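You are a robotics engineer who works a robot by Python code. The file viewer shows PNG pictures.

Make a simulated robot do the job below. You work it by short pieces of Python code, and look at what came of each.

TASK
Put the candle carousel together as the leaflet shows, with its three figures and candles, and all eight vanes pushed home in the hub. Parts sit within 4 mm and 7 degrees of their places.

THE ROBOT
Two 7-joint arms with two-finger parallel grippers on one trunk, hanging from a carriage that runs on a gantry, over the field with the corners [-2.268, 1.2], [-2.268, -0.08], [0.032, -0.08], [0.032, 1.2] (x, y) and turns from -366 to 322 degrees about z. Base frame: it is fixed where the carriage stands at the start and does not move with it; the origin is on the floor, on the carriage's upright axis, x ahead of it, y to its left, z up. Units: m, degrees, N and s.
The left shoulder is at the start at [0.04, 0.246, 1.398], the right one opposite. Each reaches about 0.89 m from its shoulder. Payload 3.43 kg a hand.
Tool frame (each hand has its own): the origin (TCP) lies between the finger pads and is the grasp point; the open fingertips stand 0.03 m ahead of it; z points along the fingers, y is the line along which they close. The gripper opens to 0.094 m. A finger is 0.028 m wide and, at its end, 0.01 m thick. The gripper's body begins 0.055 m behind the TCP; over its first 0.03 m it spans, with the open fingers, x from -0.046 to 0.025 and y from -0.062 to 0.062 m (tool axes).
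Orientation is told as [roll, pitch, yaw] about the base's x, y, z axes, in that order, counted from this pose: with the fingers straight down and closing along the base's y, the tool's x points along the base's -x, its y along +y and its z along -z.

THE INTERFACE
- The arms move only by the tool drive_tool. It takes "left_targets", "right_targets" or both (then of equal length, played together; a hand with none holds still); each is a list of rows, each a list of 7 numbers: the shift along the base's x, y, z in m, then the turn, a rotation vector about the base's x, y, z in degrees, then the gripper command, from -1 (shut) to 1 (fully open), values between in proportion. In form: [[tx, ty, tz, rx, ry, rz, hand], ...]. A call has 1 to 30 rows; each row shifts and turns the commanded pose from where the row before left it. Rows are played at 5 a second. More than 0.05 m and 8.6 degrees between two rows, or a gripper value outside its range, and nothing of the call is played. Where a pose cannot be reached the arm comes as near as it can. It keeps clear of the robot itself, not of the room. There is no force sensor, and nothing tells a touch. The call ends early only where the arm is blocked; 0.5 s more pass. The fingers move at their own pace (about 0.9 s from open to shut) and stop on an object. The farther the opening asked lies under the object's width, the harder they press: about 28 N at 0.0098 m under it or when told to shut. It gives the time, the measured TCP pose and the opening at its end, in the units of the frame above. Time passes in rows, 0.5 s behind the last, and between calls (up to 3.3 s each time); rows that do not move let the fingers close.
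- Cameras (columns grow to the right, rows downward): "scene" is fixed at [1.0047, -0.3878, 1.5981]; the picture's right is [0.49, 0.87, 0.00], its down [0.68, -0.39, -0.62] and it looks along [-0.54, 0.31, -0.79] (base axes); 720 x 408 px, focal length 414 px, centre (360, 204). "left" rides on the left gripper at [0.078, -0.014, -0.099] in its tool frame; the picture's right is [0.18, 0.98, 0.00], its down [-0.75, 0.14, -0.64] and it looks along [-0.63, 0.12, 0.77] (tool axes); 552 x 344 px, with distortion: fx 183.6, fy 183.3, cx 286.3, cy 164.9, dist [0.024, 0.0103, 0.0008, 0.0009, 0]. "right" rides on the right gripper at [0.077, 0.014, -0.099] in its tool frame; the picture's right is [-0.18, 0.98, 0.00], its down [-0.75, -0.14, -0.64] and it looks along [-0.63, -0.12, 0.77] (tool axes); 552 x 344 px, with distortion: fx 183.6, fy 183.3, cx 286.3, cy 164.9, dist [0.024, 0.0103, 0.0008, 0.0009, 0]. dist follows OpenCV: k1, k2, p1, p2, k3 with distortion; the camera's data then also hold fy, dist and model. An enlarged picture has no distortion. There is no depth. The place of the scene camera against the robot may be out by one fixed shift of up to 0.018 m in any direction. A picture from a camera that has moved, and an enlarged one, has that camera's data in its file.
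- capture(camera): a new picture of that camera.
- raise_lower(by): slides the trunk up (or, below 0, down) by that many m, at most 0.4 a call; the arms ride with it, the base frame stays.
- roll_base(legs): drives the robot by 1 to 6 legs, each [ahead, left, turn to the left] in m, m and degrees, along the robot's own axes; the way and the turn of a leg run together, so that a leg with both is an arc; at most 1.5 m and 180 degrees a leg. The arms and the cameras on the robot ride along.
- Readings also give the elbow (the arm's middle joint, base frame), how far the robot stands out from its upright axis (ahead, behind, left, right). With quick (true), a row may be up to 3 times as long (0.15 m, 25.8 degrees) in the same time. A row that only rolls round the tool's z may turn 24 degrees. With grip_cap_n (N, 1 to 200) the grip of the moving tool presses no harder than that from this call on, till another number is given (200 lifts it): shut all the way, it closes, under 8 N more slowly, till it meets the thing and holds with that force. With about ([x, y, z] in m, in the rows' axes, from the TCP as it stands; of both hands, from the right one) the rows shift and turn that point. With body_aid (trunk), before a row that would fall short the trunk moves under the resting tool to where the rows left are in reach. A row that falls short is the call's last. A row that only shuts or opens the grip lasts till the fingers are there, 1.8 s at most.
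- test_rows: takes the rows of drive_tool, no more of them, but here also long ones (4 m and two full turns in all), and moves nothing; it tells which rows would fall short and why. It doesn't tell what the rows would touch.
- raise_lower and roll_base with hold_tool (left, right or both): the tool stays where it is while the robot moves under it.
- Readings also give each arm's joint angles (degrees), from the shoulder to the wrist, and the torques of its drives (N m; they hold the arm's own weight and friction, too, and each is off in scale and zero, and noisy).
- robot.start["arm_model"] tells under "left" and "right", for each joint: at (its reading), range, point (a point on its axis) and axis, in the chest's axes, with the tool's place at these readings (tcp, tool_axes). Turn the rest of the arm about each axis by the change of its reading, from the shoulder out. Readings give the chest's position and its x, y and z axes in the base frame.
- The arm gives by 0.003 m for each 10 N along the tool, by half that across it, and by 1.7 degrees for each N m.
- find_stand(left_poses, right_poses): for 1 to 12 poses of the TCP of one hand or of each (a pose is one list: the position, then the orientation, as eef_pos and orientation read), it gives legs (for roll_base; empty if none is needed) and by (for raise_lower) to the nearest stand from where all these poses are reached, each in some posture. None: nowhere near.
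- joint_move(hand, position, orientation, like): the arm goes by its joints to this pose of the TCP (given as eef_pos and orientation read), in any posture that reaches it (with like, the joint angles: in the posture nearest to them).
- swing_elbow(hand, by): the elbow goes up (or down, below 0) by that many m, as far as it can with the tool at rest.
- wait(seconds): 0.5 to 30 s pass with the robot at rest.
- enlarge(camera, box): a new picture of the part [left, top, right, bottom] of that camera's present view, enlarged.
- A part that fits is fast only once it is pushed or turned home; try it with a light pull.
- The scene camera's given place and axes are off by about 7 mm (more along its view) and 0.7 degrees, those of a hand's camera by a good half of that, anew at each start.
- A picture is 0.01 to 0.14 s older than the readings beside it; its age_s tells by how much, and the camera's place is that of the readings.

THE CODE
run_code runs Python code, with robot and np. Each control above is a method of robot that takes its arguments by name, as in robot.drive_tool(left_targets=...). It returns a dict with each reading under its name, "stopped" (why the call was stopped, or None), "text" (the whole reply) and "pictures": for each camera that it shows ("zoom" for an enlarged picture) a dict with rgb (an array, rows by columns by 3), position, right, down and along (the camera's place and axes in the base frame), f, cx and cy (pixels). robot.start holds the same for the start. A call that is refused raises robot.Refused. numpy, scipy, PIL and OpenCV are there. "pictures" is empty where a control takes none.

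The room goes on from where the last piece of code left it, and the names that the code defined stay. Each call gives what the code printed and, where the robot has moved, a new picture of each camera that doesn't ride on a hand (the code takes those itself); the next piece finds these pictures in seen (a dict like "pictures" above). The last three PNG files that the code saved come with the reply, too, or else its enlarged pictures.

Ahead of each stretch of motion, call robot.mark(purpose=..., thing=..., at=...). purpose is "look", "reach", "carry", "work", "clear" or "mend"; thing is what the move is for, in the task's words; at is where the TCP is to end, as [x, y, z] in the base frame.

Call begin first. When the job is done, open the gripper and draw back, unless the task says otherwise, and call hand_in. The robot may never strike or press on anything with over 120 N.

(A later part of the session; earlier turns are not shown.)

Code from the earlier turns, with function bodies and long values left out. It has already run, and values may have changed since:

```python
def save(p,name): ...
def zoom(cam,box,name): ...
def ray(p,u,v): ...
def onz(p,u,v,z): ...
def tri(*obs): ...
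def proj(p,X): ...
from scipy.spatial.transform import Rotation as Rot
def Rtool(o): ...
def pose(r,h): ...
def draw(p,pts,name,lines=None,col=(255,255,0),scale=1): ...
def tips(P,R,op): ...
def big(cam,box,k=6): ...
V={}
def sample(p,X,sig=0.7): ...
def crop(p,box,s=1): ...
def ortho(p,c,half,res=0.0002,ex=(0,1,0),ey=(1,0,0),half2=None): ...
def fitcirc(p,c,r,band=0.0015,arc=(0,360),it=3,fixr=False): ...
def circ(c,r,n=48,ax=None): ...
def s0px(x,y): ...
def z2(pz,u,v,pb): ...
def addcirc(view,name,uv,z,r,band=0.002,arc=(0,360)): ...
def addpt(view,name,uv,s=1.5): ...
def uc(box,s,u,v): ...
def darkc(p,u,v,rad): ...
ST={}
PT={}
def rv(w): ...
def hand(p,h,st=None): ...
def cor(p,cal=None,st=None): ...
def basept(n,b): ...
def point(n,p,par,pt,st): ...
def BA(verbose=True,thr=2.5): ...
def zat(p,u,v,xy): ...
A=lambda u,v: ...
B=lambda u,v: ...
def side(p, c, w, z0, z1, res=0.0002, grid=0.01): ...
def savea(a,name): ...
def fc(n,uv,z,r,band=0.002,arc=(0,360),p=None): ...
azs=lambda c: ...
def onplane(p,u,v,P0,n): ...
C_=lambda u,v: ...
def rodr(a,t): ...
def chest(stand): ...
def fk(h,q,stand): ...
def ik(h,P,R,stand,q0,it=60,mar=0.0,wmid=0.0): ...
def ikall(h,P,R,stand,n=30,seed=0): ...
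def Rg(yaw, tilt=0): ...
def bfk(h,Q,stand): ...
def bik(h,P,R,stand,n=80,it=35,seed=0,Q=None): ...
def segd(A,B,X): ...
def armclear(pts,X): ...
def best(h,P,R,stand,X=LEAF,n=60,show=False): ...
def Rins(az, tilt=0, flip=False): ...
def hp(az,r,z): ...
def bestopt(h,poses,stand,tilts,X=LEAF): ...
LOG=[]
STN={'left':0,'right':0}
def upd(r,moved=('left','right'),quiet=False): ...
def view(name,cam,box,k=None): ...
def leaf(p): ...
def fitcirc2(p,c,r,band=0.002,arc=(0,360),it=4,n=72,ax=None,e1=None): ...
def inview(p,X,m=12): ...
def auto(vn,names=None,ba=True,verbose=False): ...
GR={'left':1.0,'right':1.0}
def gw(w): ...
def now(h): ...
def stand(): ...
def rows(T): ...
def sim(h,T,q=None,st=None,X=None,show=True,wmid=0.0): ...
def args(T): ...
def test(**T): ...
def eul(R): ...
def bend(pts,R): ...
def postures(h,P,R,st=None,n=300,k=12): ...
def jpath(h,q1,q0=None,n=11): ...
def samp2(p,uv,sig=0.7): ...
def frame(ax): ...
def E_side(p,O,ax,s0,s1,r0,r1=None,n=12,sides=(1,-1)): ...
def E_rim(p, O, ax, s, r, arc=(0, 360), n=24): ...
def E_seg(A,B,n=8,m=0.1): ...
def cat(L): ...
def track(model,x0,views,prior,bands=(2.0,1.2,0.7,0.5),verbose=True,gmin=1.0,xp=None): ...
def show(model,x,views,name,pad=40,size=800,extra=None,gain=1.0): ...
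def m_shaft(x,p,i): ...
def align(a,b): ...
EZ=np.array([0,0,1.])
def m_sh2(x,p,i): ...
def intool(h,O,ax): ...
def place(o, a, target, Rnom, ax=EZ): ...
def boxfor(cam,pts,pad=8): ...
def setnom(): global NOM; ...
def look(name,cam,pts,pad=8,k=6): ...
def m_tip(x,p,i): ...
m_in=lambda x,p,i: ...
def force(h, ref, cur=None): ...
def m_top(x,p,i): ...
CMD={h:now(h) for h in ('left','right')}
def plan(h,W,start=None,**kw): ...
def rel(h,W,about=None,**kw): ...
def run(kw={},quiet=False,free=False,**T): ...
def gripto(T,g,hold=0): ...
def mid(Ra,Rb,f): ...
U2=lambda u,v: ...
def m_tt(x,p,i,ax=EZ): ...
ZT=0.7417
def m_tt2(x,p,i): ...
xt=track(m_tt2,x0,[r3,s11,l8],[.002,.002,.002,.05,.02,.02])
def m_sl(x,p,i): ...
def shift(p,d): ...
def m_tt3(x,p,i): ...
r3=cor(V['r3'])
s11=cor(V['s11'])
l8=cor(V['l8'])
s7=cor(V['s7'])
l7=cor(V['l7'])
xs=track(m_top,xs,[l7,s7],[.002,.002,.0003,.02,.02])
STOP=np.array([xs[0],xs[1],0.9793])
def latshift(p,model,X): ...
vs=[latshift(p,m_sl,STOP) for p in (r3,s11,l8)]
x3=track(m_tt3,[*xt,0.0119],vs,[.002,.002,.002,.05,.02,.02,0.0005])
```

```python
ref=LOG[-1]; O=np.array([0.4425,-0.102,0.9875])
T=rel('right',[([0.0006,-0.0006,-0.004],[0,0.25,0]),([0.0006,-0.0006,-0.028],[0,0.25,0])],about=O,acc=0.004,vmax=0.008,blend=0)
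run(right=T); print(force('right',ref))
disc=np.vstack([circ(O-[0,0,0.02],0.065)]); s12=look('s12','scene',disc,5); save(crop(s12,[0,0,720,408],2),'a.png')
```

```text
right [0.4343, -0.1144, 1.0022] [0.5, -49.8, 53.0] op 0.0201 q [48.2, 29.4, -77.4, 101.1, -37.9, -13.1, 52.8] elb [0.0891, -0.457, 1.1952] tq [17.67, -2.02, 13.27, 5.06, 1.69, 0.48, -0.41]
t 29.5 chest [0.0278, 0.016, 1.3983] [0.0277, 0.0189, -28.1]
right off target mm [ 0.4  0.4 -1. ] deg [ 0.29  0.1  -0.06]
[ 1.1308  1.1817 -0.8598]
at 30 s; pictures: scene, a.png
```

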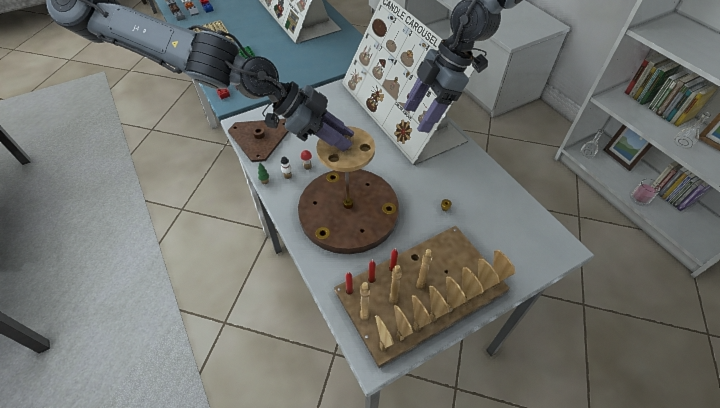

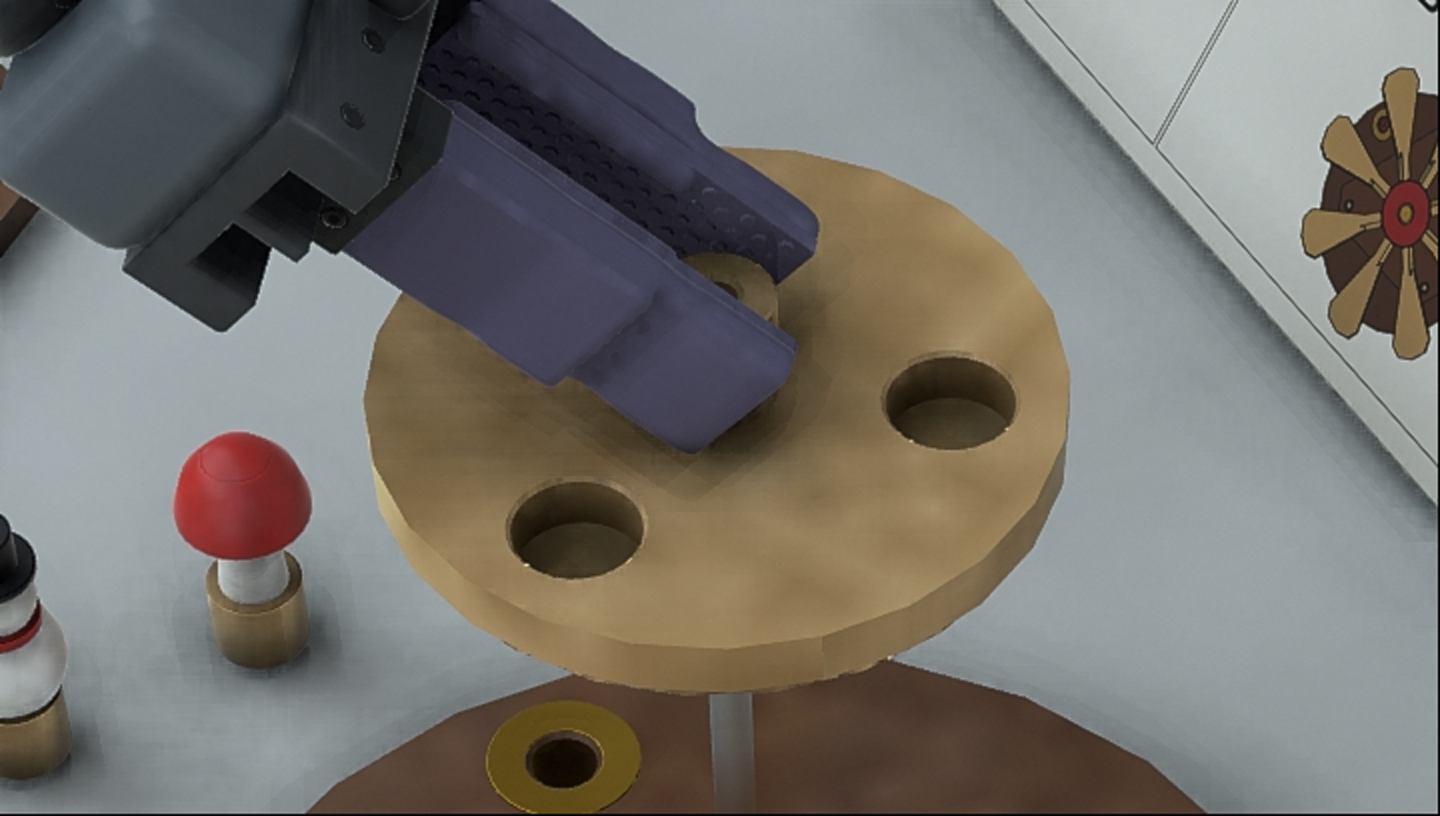

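```python
ref=LOG[-1]
T=rel('right',[([0.0001,-0.0002,-0.1778],None)],acc=0.005,vmax=0.018,vend=0.003); sim('right',T)
run(right=T); print(force('right',ref))
disc=circ((0.4433,-0.1028,0.794),0.11); s13=look('s13','scene',disc,5); l9=look('l9','left',disc,10,5); auto('s13',ba=False); auto('l9',ba=False); l9=cor(V['l9'])
def m_tt4(x,p,i,ks=None):
    O=x[:3]; e1,e2,ax=frame([x[4],x[5],1.]); a=x[3]; L=[]
    for k in (ks or ([0,2],[0,1,2]))[i]: L.append(E_rim(p,O+0.041*(np.cos(a+k*2.0944)*e1+np.sin(a+k*2.0944)*e2),ax,0,0.0118,(-95,95),18))
    return cat(L)
x4=track(m_tt4,[0.4433,-0.1028,0.794,0.965,0,0],[s13,l9],[.002,.002,.002,.05,.01,.01]); show(m_tt4,x4,[s13,l9],'a.png',size=700,pad=100)
```

```text
right rows 15 maxerr 0.0001 q [ 39.  19. -85.  71. -23.   0.  34.] elbow [ 0.092 -0.39   1.142] min margin [105.  42.  62.  43.  46. 102. 120.] clear 0.358
right [0.4346, -0.1144, 0.8279] [0.5, -50.0, 53.1] op 0.0198 q [39.0, 19.2, -85.8, 71.1, -22.8, 0.8, 34.4] elb [0.0944, -0.3926, 1.141] tq [15.62, -3.19, 8.87, 3.35, 0.94, -0.09, -0.38]
t 32.7 chest [0.0278, 0.0158, 1.3987] [0.0277, 0.0189, -28.1]
right off target mm [0.6 0.6 2.5] deg [ 0.45 -0.02  0.04]
[-2.8753 -4.9128 11.0577]
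s13 cupB[-0.6  0.2] hA[ 0.6 -0.2] hC[ 0.5 -0.3]
l9 cupA[ 0.  -0.4] cupB[-0.   0.1] cupC[-0.1 -0. ]
fit [ 0.4435 -0.1019  0.7959  1.0267  0.0095 -0.0076] sd*1e3 [0.04 0.06 0.07 1.27 2.33 1.86] inliers ['33/36', '47/54']
at 33 s; pictures: scene, a.png
```

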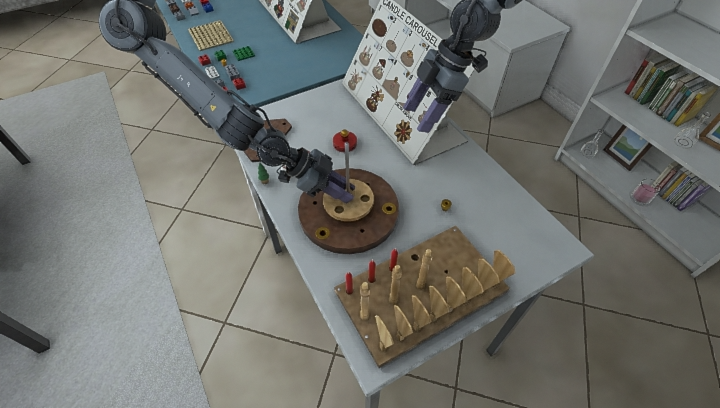

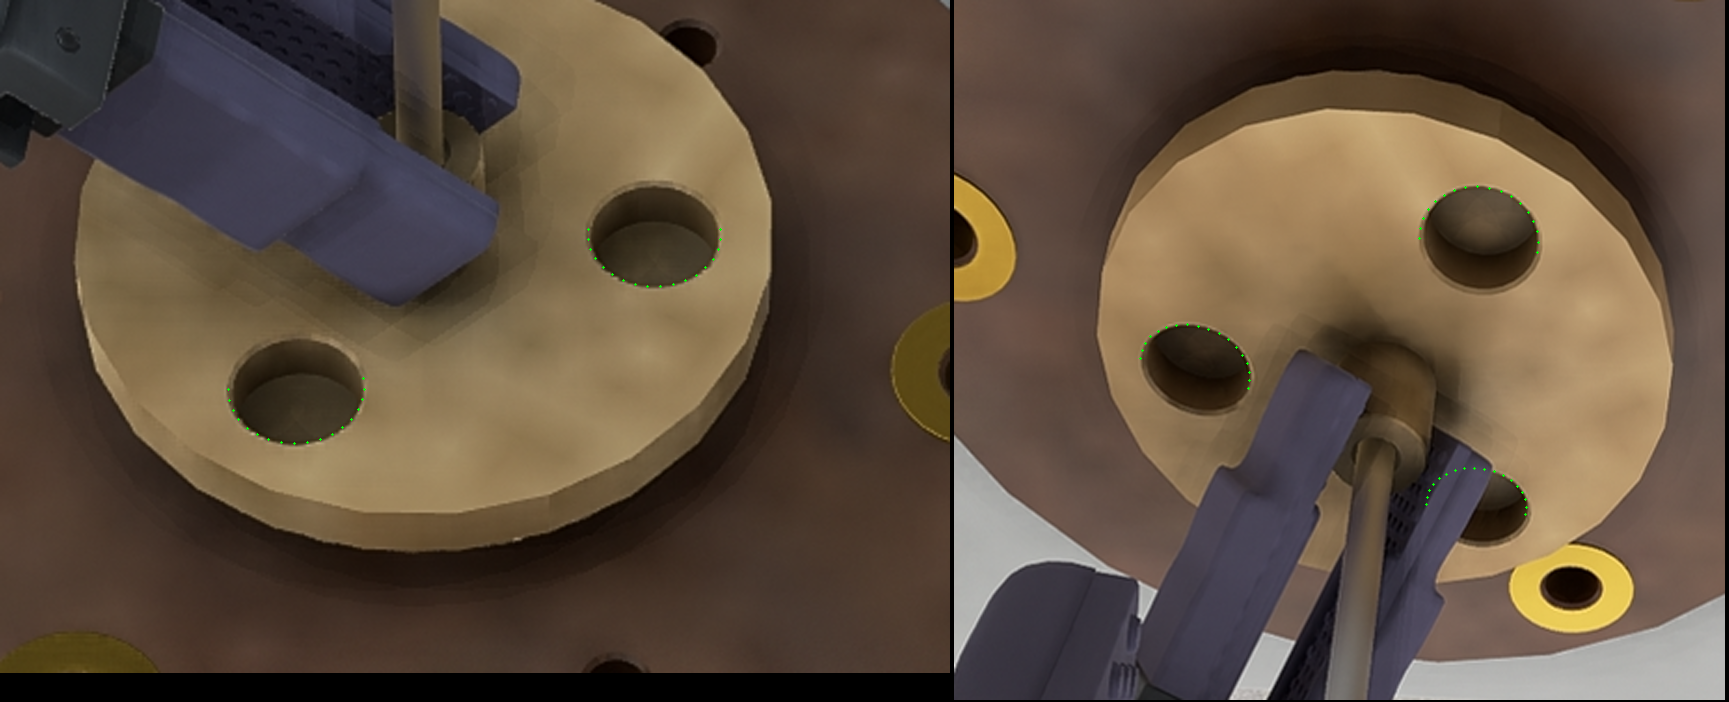

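```python
FG={'tree':np.array([0.2411,-0.2495]),'snow':np.array([0.2557,-0.1885]),'mush':np.array([0.2524,-0.1273])}
P,R=CMD['right']; Rf=Rg(40,25); GF=np.array([0.003,0,0.021])
Gf=np.array([*FG['tree'],ZT+0.034])-Rf@GF; pref=Gf-0.05*Rf[:,2]+0.02*Rf[:,0]+[0,0,0.015]
T=[(P,R,-1.0),(P+[0,0,0.002],R,gw(0.04))]; T+=[T[-1]]
robot.mark(purpose='clear',thing='turntable',at=[float(a) for a in P-0.06*R[:,2]+[0,0,0.02]])
T+=plan('right',[(P-0.06*R[:,2]+[0,0,0.02],R,gw(0.05)),(pref-0.02*Rf[:,2]+[0,0,0.02],Rf,gw(0.05)),(pref,Rf,gw(0.05))],start=T[-1][:2],g0=T[-1][2])[1:]
for t in T: print(t[0].round(3),(t[0]+t[1]@[0.078,0.014,-0.099]).round(3),(t[0]+t[1]@[0.014,0,0.03]).round(3))
sim('right',T); test(right=T)
```

```text
[ 0.434 -0.115  0.825] [ 0.348 -0.208  0.83 ] [ 0.442 -0.104  0.795]
[ 0.434 -0.115  0.827] [ 0.348 -0.208  0.832] [ 0.442 -0.104  0.797]
[ 0.434 -0.115  0.827] [ 0.348 -0.208  0.832] [ 0.442 -0.104  0.797]
[ 0.431 -0.12   0.834] [ 0.344 -0.212  0.839] [ 0.439 -0.108  0.804]
[ 0.423 -0.131  0.851] [ 0.336 -0.223  0.856] [ 0.431 -0.119  0.821]
[ 0.408 -0.148  0.878] [ 0.322 -0.241  0.883] [ 0.417 -0.137  0.847]
[ 0.38  -0.169  0.885] [ 0.291 -0.259  0.896] [ 0.387 -0.159  0.854]
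[ 0.349 -0.189  0.885] [ 0.258 -0.275  0.905] [ 0.355 -0.181  0.853]
[ 0.318 -0.209  0.885] [ 0.225 -0.29   0.913] [ 0.323 -0.202  0.853]
[ 0.287 -0.228  0.885] [ 0.193 -0.305  0.921] [ 0.291 -0.224  0.853]
[ 0.256 -0.248  0.886] [ 0.161 -0.32   0.929] [ 0.259 -0.245  0.853]
[ 0.225 -0.268  0.886] [ 0.13  -0.334  0.937] [ 0.227 -0.267  0.853]
[ 0.202 -0.283  0.875] [ 0.107 -0.344  0.932] [ 0.202 -0.283  0.842]
[ 0.205 -0.28   0.855] [ 0.11  -0.341  0.912] [ 0.205 -0.28   0.822]
[ 0.206 -0.279  0.848] [ 0.111 -0.34   0.905] [ 0.206 -0.279  0.815]
right rows 14 maxerr 0.0001 q [ 34.  58. -88. 112. -27. -26.  46.] elbow [-0.079 -0.513  1.227] min margin [100.  42.  59.  27.  53.  88. 123.] clear 0.358
test: every row is in reach
at 33 s; pictures: scene
```

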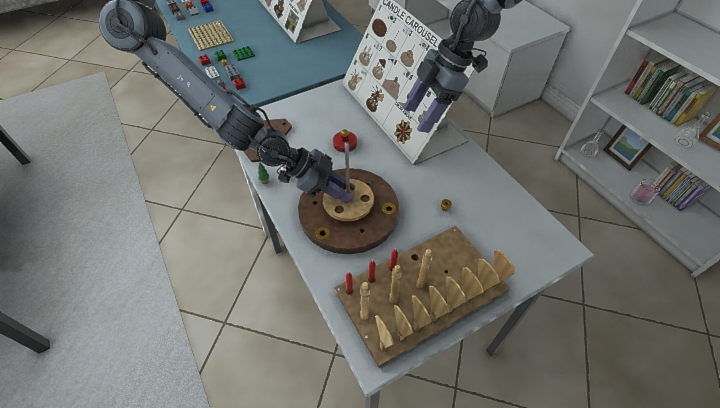

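```python
def release(h,thing,w,back,unload=(0,0,0),R1=None,w2=None,**kw):
    P,R=CMD[h]; u=np.array(unload,float)
    T=[(P,R,GR[h]),(P+u,R,gw(w)),(P+u,R,gw(w))] if np.linalg.norm(u)>0 else [(P,R,GR[h]),(P,R,gw(w))]
    if np.linalg.norm(u)>0: T=[T[0],(P+u,R,GR[h]),T[2]]
    T+=plan(h,[(P+u+np.array(back),R1 if R1 is not None else R,gw(w2 or w))],start=T[-1][:2],g0=T[-1][2],vend=0.03,**kw)[1:]
    robot.mark(purpose='clear',thing=thing,at=[float(a) for a in T[-1][0]]); return run(**{h:T},quiet=True)
release('right','turntable',0.042,-0.06*R[:,2]+[0,0,0.018],(0,0,0.002),w2=0.05)
robot.mark(purpose='reach',thing='tree figure',at=[float(a) for a in Gf])
T=plan('right',[(pref-0.02*Rf[:,2]+[0,0,0.02],Rf,gw(0.05)),(pref,Rf,gw(0.05))]); run(right=T,free=True)
fp=[(*FG['tree'],ZT),(*FG['tree'],0.815),(*FG['snow'],ZT),(*FG['snow'],0.815),(*FG['mush'],ZT)]
r4=look('r4','right',fp,20,5); s14=look('s14','scene',disc,5); l10=look('l10','left',disc,10,5); auto('s14',ba=False); auto('l10'); s14=cor(V['s14']); l10=cor(V['l10']); r4=cor(V['r4'])
x4=track(lambda x,p,i:m_tt4(x,p,i,([0,1,2],[0,1,2])),x4,[s14,l10],[.002,.002,.002,.05,.01,.01]); show(lambda x,p,i:m_tt4(x,p,i,([0,1,2],[0,1,2])),x4,[s14,l10],'a.png',size=700,pad=100)
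draw(r4,fp,'b.png',[circ((*FG[k],ZT),0.011) for k in FG])
```

```text
right off target mm [-0.   0.2 -1.2] deg [-0.15  0.19 -0.09]
right [0.2049, -0.2803, 0.8493] [-0.2, -25.1, 40.1] op 0.0496 q [33.5, 58.3, -87.7, 112.2, -26.8, -26.5, 45.9] elb [-0.0821, -0.5135, 1.2251] tq [9.94, 2.69, 8.53, 4.85, 0.81, 0.3, -0.38]
t 37.1 chest [0.029, 0.016, 1.3976] [0.0277, 0.0189, -28.1]
right off target mm [-1.4 -1.6  1.4] deg [-0.07 -0.19  0.02]
s14 cupB[-0.6  0.2] cupC[-0.4  0.1] hC[ 0.6 -0.3]
l10 cupA[ 0.  -0.5] cupB[-0. -0.] cupC[-0.2 -0.2]
fit [ 0.4436 -0.1021  0.7959  1.0356  0.0003  0.0029] sd*1e3 [0.04 0.04 0.05 0.93 1.56 1.61] inliers ['49/54', '47/54']
at 37 s; pictures: scene, a.png, b.png
```

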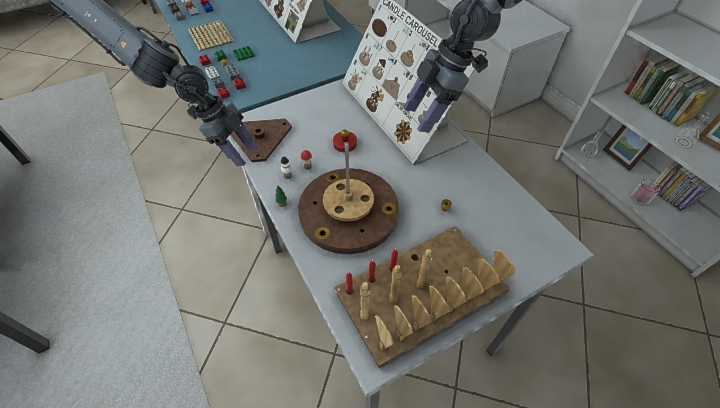

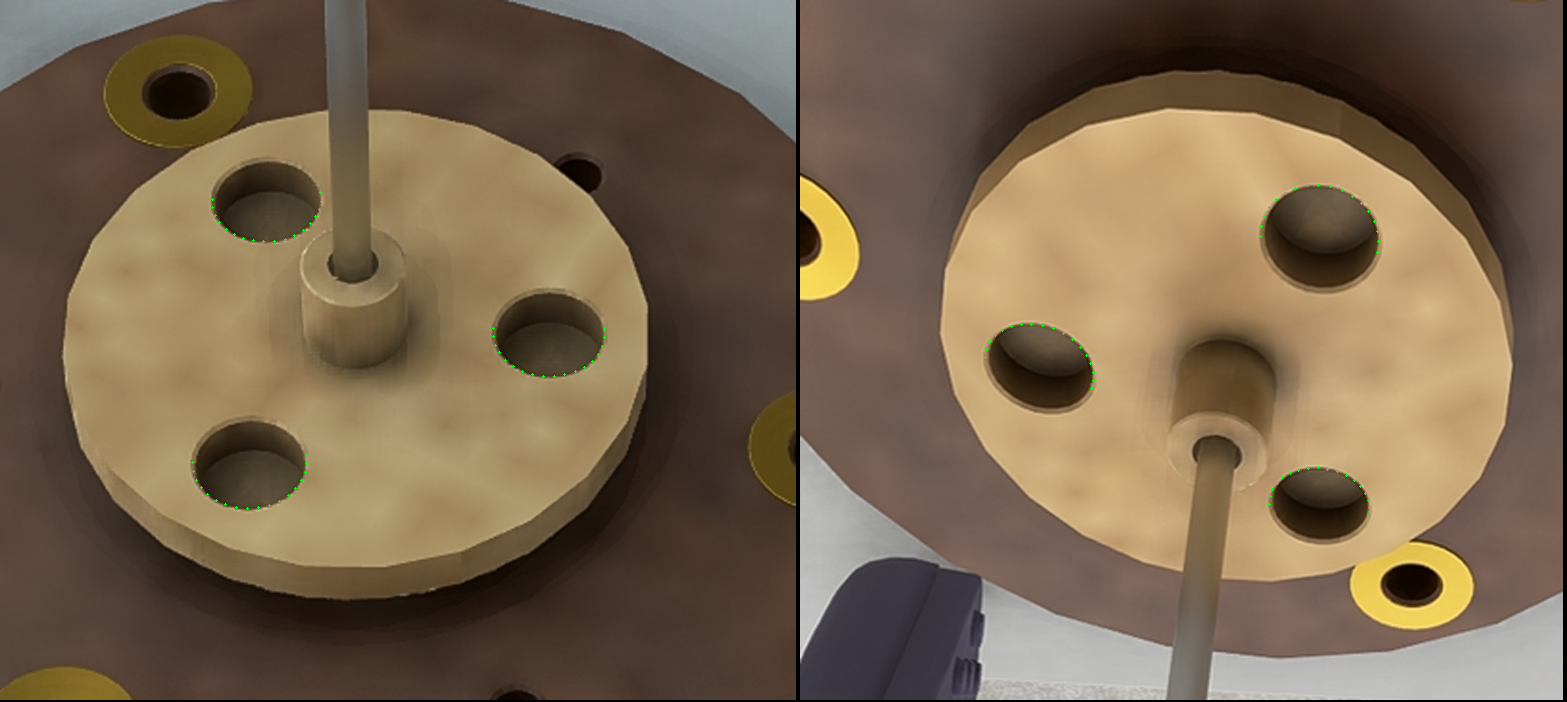

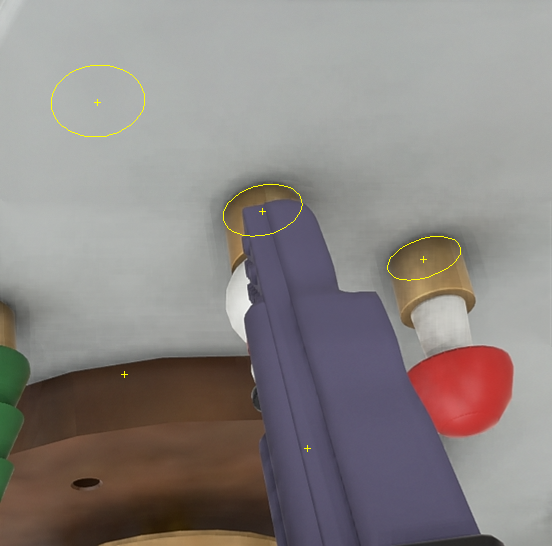

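```python
r4=view('r4','right',[170,20,370,170],5); s15=view('s15','scene',[225,110,400,225]); save(s15,'a.png'); save(r4,'b.png')
```

```text
at 37 s; pictures: a.png, b.png
```

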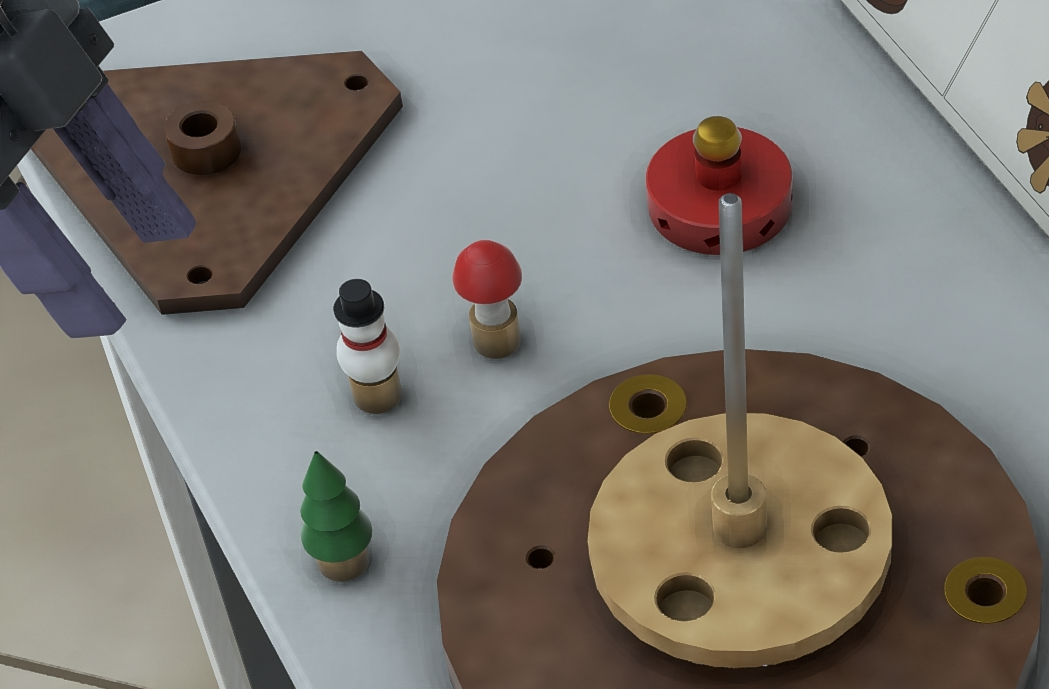

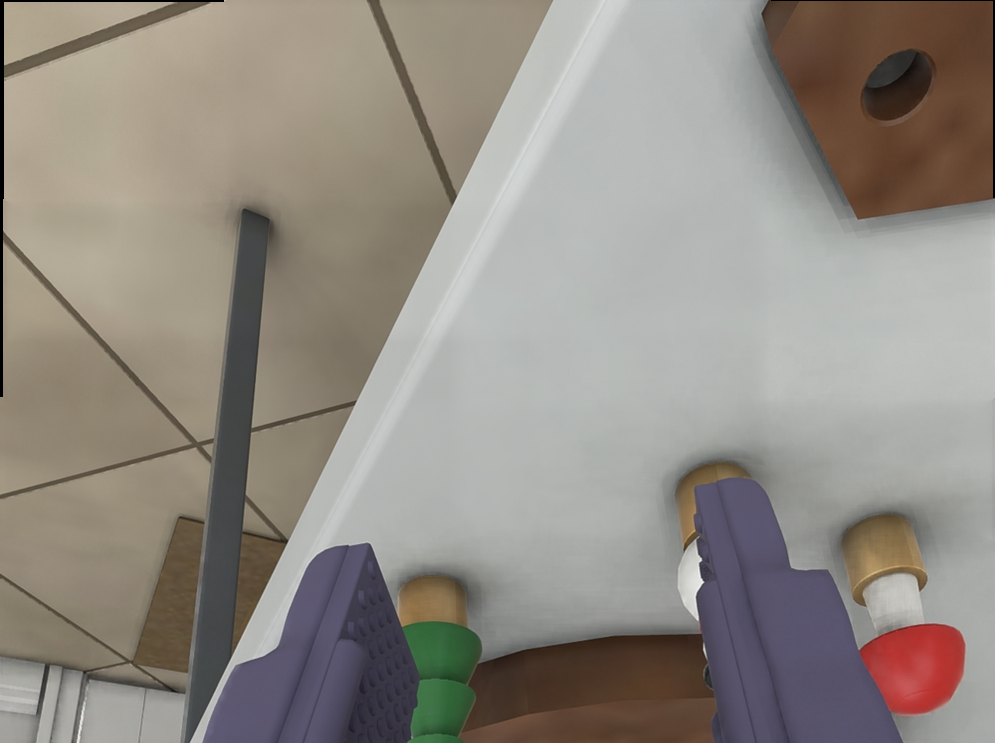

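```python
addpt('r4','rfh0',(898,86),2); addpt('s15','rfh0',(199,274.5),0.8); addpt('r4','rfc0',(858,218),2); addpt('s15','rfc0',(242,293),1.0); BA(False); print(PT['rfh0'],PT['rfc0'],ST['R%d'%STN['right']])
r4=cor(V['r4']); s15=cor(V['s15'])
def m_fig(kind,lowonly=False):
    def m(x,p,i):
        O=x[:3]; ax=np.array([x[3],x[4],1.]); top={'tree':0.008,'snow':0.014,'mush':0.016}[kind]
        L=[E_rim(p,O,ax,0.0004,0.0108,(-75,75),14),E_side(p,O,ax,0.001,top,0.011,n=6)]
        if kind=='tree':
            L+=[E_rim(p,O,ax,0.0178,0.015,(-85,85),16)]
            if not lowonly: L+=[E_rim(p,O,ax,0.035,0.0124,(-85,85),12),E_side(p,O,ax,0.058,0.07,0.0062,0.0009,5)]
        if kind=='mush':
            L+=[E_rim(p,O,ax,0.018,0.011,(-85,85),12)]
            if not lowonly: L+=[E_rim(p,O,ax,0.042,0.0153,(-85,85),16)]
        if kind=='snow':
            L+=[E_rim(p,O,ax,0.018,0.011,(-50,50),8)]
            if not lowonly: L+=[E_rim(p,O,ax,0.068,0.007,(100,260),8),E_rim(p,O,ax,0.058,0.011,(-90,90),10)]
        return cat(L)
    return m
t0=onz(s15,317,452,ZT+0.0715); print(t0); FG['tree']=t0[:2]; FZ={}
for k in FG:
    x=track(m_fig(k),[*FG[k],ZT-0.001,0,0],[s15,r4],[.002,.002,.002,1e-5,1e-5]); FG[k]=x[:2]; FZ[k]=x[2]; show(m_fig(k),x,[s15,r4],{'tree':'a','snow':'b','mush':'c'}[k]+'.png',size=500,pad=20)
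```

```text
[ 0.1526 -0.2332  0.7499] [ 0.1734 -0.2203  0.7493] [ 0.     -0.0001 -0.     -0.     -0.0001  0.0001]
[ 0.336  -0.2391  0.8132]
fit [ 0.3364 -0.2397  0.7423 -0.      0.    ] sd*1e3 [0.05 0.03 0.04 0.01 0.01] inliers ['47/64', '33/64']
fit [ 0.2558 -0.1888  0.7409 -0.     -0.    ] sd*1e3 [0.05 0.04 0.05 0.01 0.01] inliers ['43/52', '25/52']
fit [ 0.2523 -0.1275  0.7405  0.     -0.    ] sd*1e3 [0.04 0.05 0.04 0.01 0.01] inliers ['43/54', '42/54']
at 37 s; pictures: a.png, b.png, c.png
```

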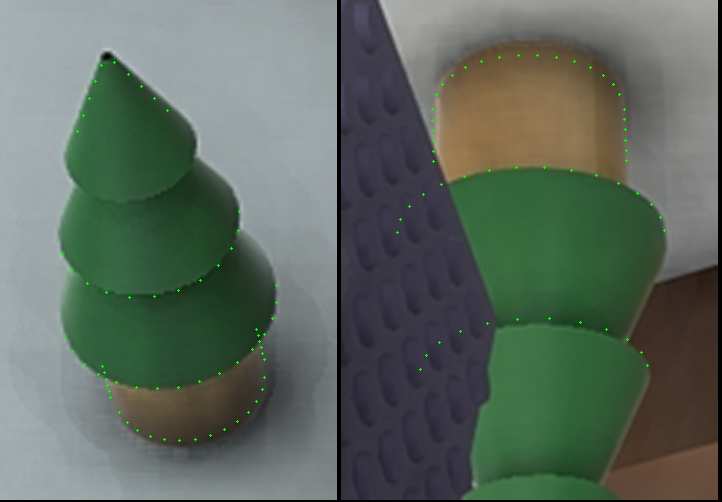

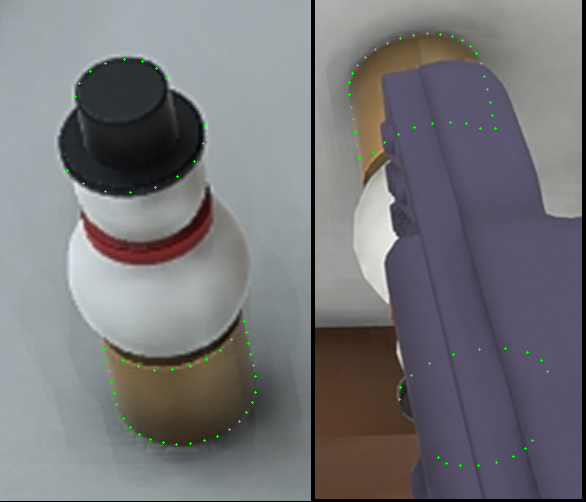

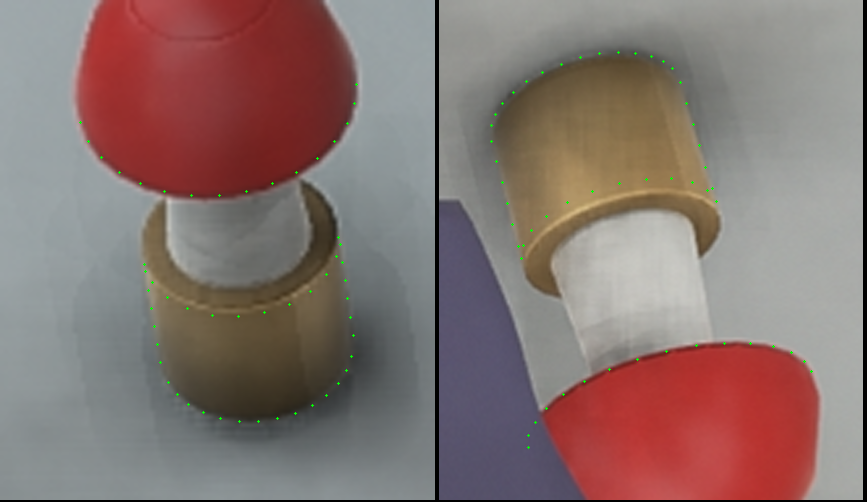

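```python
ZT=0.7403
for k in ('tree',):
    pass
def m_fig(kind,lowonly=False):
    def m(x,p,i):
        O=x[:3]; ax=np.array([x[3],x[4],1.]); top={'tree':0.009,'snow':0.016,'mush':0.018}[kind]
        L=[E_rim(p,O,ax,0.0004,0.0108,(-75,75),14),E_side(p,O,ax,0.001,top,0.011,n=6)]
        if kind=='tree':
            L+=[E_rim(p,O,ax,0.0198,0.015,(-70,70),14)]
            if not lowonly: L+=[E_rim(p,O,ax,0.037,0.0124,(-60,60),8)]
        if kind=='mush':
            L+=[E_rim(p,O,ax,0.0198,0.011,(-85,85),12)]
            if not lowonly: L+=[E_rim(p,O,ax,0.042,0.0153,(-55,55),10)]
        if kind=='snow': L+=[E_rim(p,O,ax,0.0198,0.011,(-50,50),8)]
        return cat(L)
    return m
Rf=Rg(35,25); Gf=np.array([*FG['tree'],ZT+0.0365])-Rf@GF
T=plan('right',[(Gf-0.035*Rf[:,2]+0.025*Rf[:,0]+[0,0,0.012],Rf,gw(0.055)),(Gf,Rf,gw(0.048))],vend=0.007,blend=0.015); T=gripto(T,-1.0,1)
sim('right',T); robot.mark(purpose='reach',thing='tree figure',at=[float(a) for a in Gf])
run(right=T)
def figlook(h,k,O,tag,others=()):
    pts=np.vstack([circ(O,0.02),O+[0,0,0.045]]); vs=[look(tag+c[0],c,pts,6) for c in (h,'scene')+tuple(others)]; return vs
O=np.array([*FG['tree'],ZT]); vs=figlook('right','tree',O,'f1')
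x=track(m_fig('tree',True),[*O,0,0],vs,[.002,.002,.002,.02,.02]); show(m_fig('tree',True),x,vs,'a.png',size=600,pad=70)
```

```text
right rows 10 maxerr 0.0001 q [ 37.  36. -86.  89. -31. -26.  51.] elbow [ 0.024 -0.457  1.166] min margin [100.  59.  60.  33.  52.  88. 119.] clear 0.418
right [0.3311, -0.2416, 0.7953] [0.4, -25.0, 35.0] op 0.0267 q [37.0, 35.5, -85.3, 88.3, -30.8, -25.9, 51.3] elb [0.0261, -0.4544, 1.1651] tq [14.32, -0.44, 9.59, 4.44, 0.79, 0.26, -0.36]
t 39.8 chest [0.0287, 0.0139, 1.3981] [0.0277, 0.0189, -28.1]
right off target mm [-0.3  1.6 -1.8] deg [0.3  0.21 0.17]
fit [ 0.3359 -0.2382  0.7405 -0.0149 -0.0079] sd*1e3 [0.05 0.03 0.05 1.76 1.6 ] inliers ['38/40', '26/40']
at 40 s; pictures: scene, a.png
```

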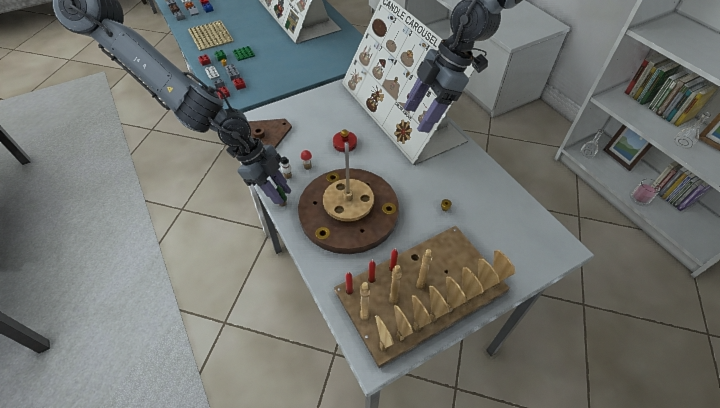

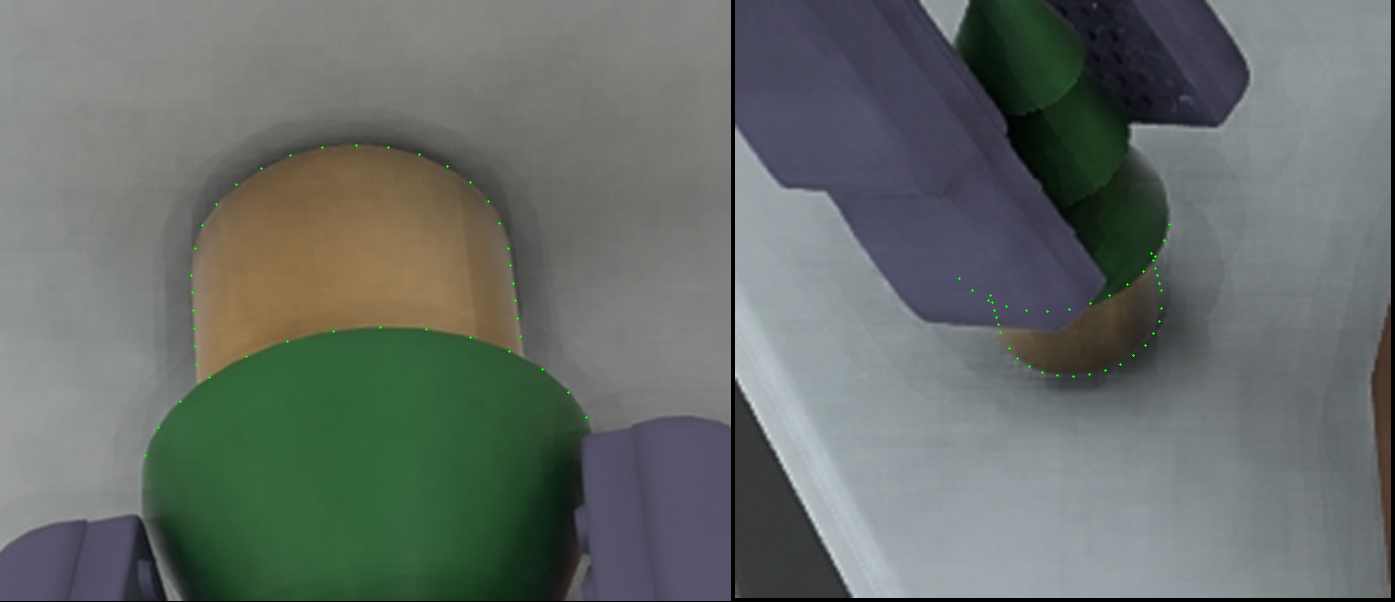

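```python
def hole(k,x=None):
    x=x4 if x is None else x; a=x[3]+k*2.0944; return np.array([x[0]+0.041*np.cos(a),x[1]+0.041*np.sin(a),x[2]])
o_,a_=intool('right',x[:3],[x[3]*0.5,x[4]*0.5,1]); Hh=hole(1); print(Hh)
Ph,Rh=place(o_,a_,Hh+[0,0,0.005],Rg(10,25)); P,R=CMD['right']
T=plan('right',[(P+[0,0,0.075],R),(Ph+[-0.008,-0.005,0.02],Rh),(Ph+[0,0,0.008],Rh),(Ph,Rh)],blend=0.015,vend=0.008)
for t in T: print((t[0]+t[1]@o_).round(3),end=' ')
sim('right',T); robot.mark(purpose='carry',thing='tree figure',at=[float(a) for a in Ph-[0,0,0.015]])
run(right=T,free=True)
def m_holes(ks):
    return lambda x,p,i: m_tt4(x,p,i,ks)
def figcheck(h,kind,k,tag,others,arcs):
    global vs
    P,R=now(h); O=P+R@o_; ax=R@a_; Hh=hole(k); pts=np.vstack([circ(Hh,0.022),circ(O+[0,0,0.03],0.02)])
    vs=[look(tag+c[0],c,pts,6) for c in (h,'scene')+tuple(others)]
    # the holding hand's camera is pinned on the hole's rim
    mh=lambda x,p,i: E_rim(p,x,EZ,0,0.0118,(-100,100),24)
    ws=[]
    for p in vs:
        d=Hh-p['position']; d/=np.linalg.norm(d); e1=np.cross(d,EZ); e1/=np.linalg.norm(e1); e2=np.cross(e1,d)
        y=track(lambda y,p,i: mh(Hh+y[0]*e1+y[1]*e2,p,i),[0,0],[p],[.001,.001],bands=(1.5,0.8,0.4)); ws.append(shift(p,-(y[0]*e1+y[1]*e2)))
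    vs=ws; m=m_fig(kind,True)
    x=track(m,[*O,ax[0],ax[1]],vs,[.002,.002,.002,.02,.02],bands=(1.5,1.0,0.6,0.4)); print('pred',O,'hole',Hh,'to go mm',((Hh-x[:3])*1e3).round(2))
    show(m,x,vs,'a.png',size=600,pad=30,extra=circ(Hh,0.0118,24)); return x
xf=figcheck('right','tree',1,'f2',('left',),None)
```

```text
[ 0.4026 -0.1016  0.7959]
[ 0.336 -0.24   0.742] [ 0.336 -0.24   0.751] [ 0.336 -0.24   0.774] [ 0.337 -0.239  0.809] [ 0.35  -0.209  0.818] [ 0.365 -0.175  0.819] [ 0.378 -0.144  0.82 ] [ 0.389 -0.12   0.82 ] [ 0.398 -0.104  0.816] [ 0.403 -0.102  0.805] [ 0.403 -0.102  0.801] right rows 10 maxerr 0.0001 q [ 36.  15. -82.  89. -36. -55.  82.] elbow [ 0.097 -0.368  1.13 ] min margin [102.  38.  62.  43.  43.  59.  88.] clear 0.298
right [0.3992, -0.1008, 0.8546] [0.6, -24.4, 10.1] op 0.0267 q [35.8, 15.0, -81.4, 88.5, -36.5, -54.4, 82.0] elb [0.0966, -0.3656, 1.1272] tq [15.05, -4.28, 9.6, 5.82, 0.79, 0.09, -0.38]
t 42.3 chest [0.0287, 0.0139, 1.3978] [0.0277, 0.0189, -28.1]
right off target mm [ 1.9  1.7 -1.2] deg [0.1  0.14 0.35]
fit [0.001  0.0001] sd*1e3 [0.03 0.02] inliers ['18/24']
fit [-0.      0.0001] sd*1e3 [0.07 0.06] inliers ['20/24']
fit [-0.0003 -0.0005] sd*1e3 [0.06 0.05] inliers ['19/24']
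fit [ 0.4031 -0.0999  0.7991 -0.0029 -0.0007] sd*1e3 [0.04 0.02 0.03 1.62 1.51] inliers ['38/40', '31/40', '27/40']
pred [ 0.4044 -0.0997  0.7997] hole [ 0.4026 -0.1016  0.7959] to go mm [-0.47 -1.69 -3.23]
at 42 s; pictures: scene, a.png
```

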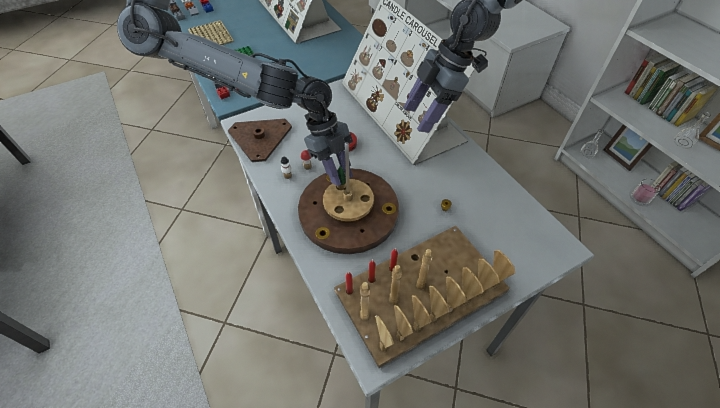

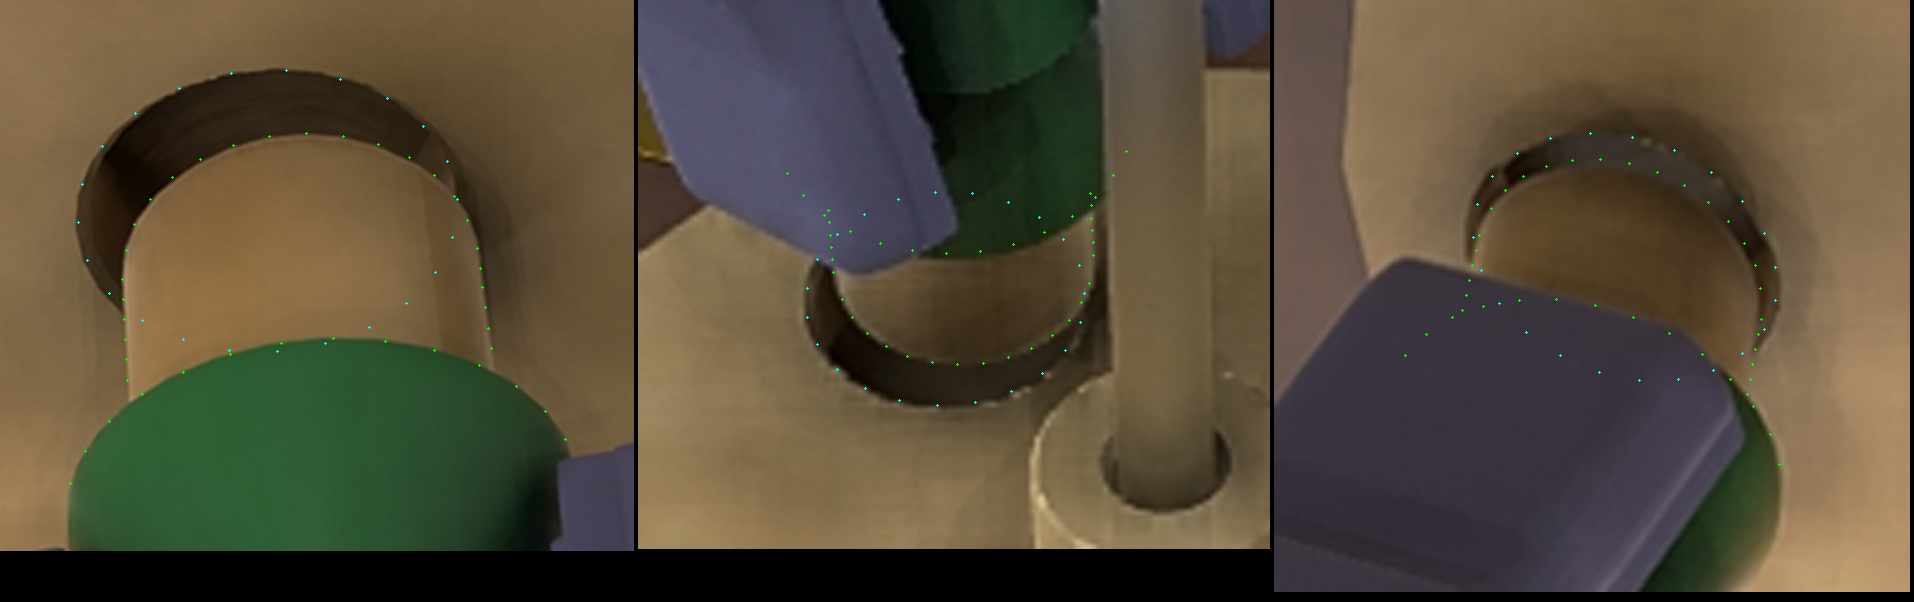

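```python
def insert(h,d,depth,first=0.001,rot=None,about=None,vmax=0.007):
    ref=LOG[-1]; d=np.array(d,float)
    T=rel(h,[([d[0],d[1],-first],rot),([d[0],d[1],d[2]-depth],rot)],about=about,acc=0.003,vmax=vmax,blend=0)
    run(**{h:T}); print('force',force(h,ref).round(1))
insert('right',hole(1)-xf[:3],0.0108)
def figafter(h,kind,k,tag,others=()):
    Hh=hole(k); pts=np.vstack([circ(Hh,0.022),circ(Hh+[0,0,0.03],0.02)]); vs=[look(tag+c[0],c,pts,6) for c in (h,'scene')+tuple(others)]
    def m(x,p,i):
        ax=np.array([x[3],x[4],1.]); r,zz={'tree':(0.015,0.0198),'mush':(0.011,0.0198),'snow':(0.011,0.0198)}[kind]
        return cat([E_rim(p,x[:3],ax,zz,r,(-60,60),16),E_side(p,x[:3],ax,0.011,0.013 if kind=='tree' else 0.018,0.011,n=4)])
    x=track(m,[*(Hh-[0,0,0.01]),0,0],vs,[.001,.001,.003,.02,.02],bands=(2,1.0,0.6,0.4)); print('from hole mm',((x[:3]-Hh)*1e3).round(2))
    show(m,x,vs,'a.png',size=600,pad=50,extra=circ(Hh,0.0118,24))
figafter('right','tree',1,'f3',('left',))
```

```text
right [0.3971, -0.1033, 0.8404] [0.6, -24.4, 10.1] op 0.0267 q [35.8, 15.0, -83.0, 86.7, -33.4, -52.9, 80.2] elb [0.0962, -0.3688, 1.1293] tq [14.54, -4.59, 9.15, 5.73, 0.74, 0.05, -0.34]
t 43.5 chest [0.0287, 0.0139, 1.3978] [0.0277, 0.0189, -28.1]
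right off target mm [-0.3  0.4 -1. ] deg [0.07 0.1  0.25]
force [ 0.1 -0.5  0.9]
fit [ 0.4022 -0.1017  0.7848  0.0029 -0.0027] sd*1e3 [0.15 0.09 0.05 4.94 3.37] inliers ['17/24', '15/24', '11/24']
from hole mm [ -0.48  -0.14 -11.07]
at 43 s; pictures: scene, a.png
```

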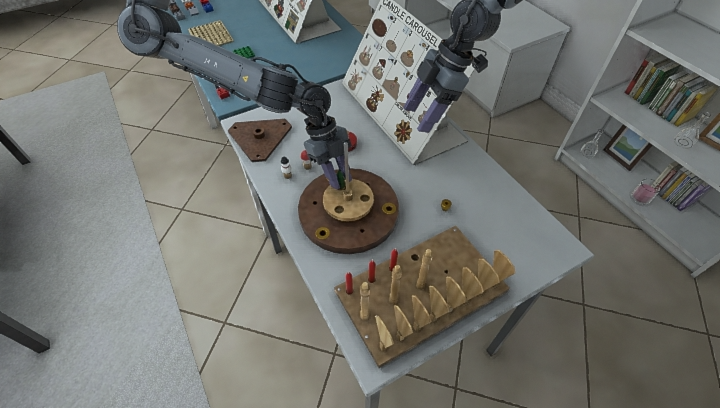

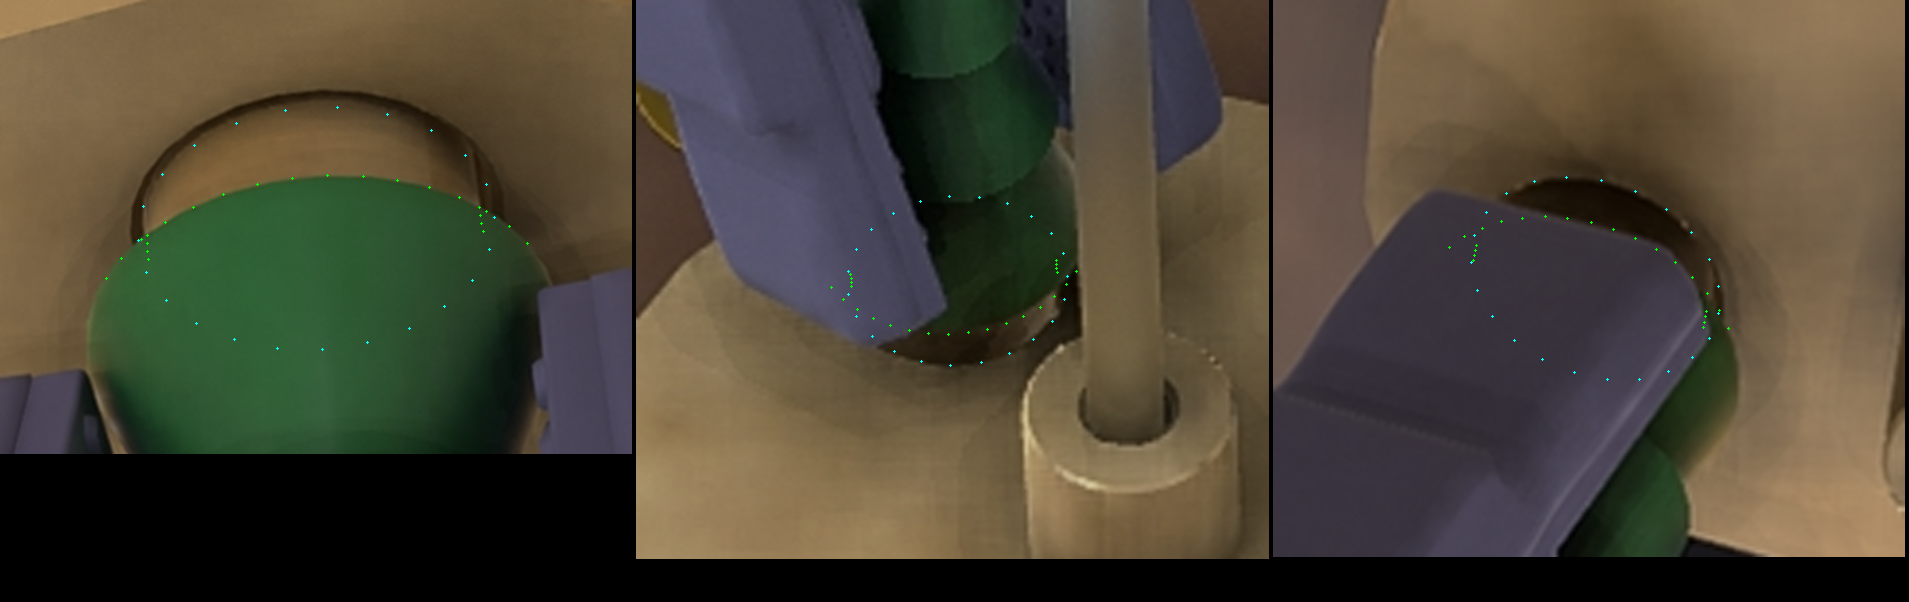

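```python
P,R=CMD['right']
release('right','tree figure',0.046,-0.055*R[:,2]+0.02*R[:,0]+[0,0,0.008],w2=0.05)
Rf=Rg(70,25); Gf=np.array([*FG['snow'],ZT+0.032])-Rf@GF; pref=Gf-0.05*Rf[:,2]+0.015*Rf[:,0]+[0,0,0.012]
T=plan('right',[(pref-0.015*Rf[:,2]+[0,0,0.02],Rf,gw(0.052)),(pref,Rf,gw(0.052))]); sim('right',T)
robot.mark(purpose='reach',thing='snowman figure',at=[float(a) for a in Gf]); run(right=T,free=True)
O=np.array([*FG['snow'],ZT]); vs=figlook('right','snow',O,'f4')
x=track(m_fig('snow'),[*O,0,0],vs,[.002,.002,.001,1e-5,1e-5]); show(m_fig('snow'),x,vs,'a.png',size=600,pad=70)
```

```text
right off target mm [-2.1  1.8 -0.8] deg [0.16 0.11 0.19]
right rows 12 maxerr 0.0001 q [ 41.  45. -89. 103. -44. -19.  31.] elbow [-0.002 -0.496  1.202] min margin [99. 45. 58. 34. 37. 56. 85.] clear 0.323
right [0.2411, -0.228, 0.8445] [-0.1, -25.1, 70.1] op 0.0513 q [41.5, 45.3, -89.3, 103.3, -43.6, -18.5, 30.6] elb [-0.0013, -0.4945, 1.2021] tq [12.08, 0.4, 9.41, 4.36, 0.61, 0.22, -0.38]
t 48.5 chest [0.0287, 0.0138, 1.3983] [0.0277, 0.0189, -28.1]
right off target mm [-0.7 -0.8  0.9] deg [ 0.06 -0.12  0.06]
fit [ 0.2555 -0.1889  0.74   -0.     -0.    ] sd*1e3 [0.03 0.05 0.06 0.01 0.01] inliers ['20/34', '30/34']
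at 49 s; pictures: scene, a.png
```

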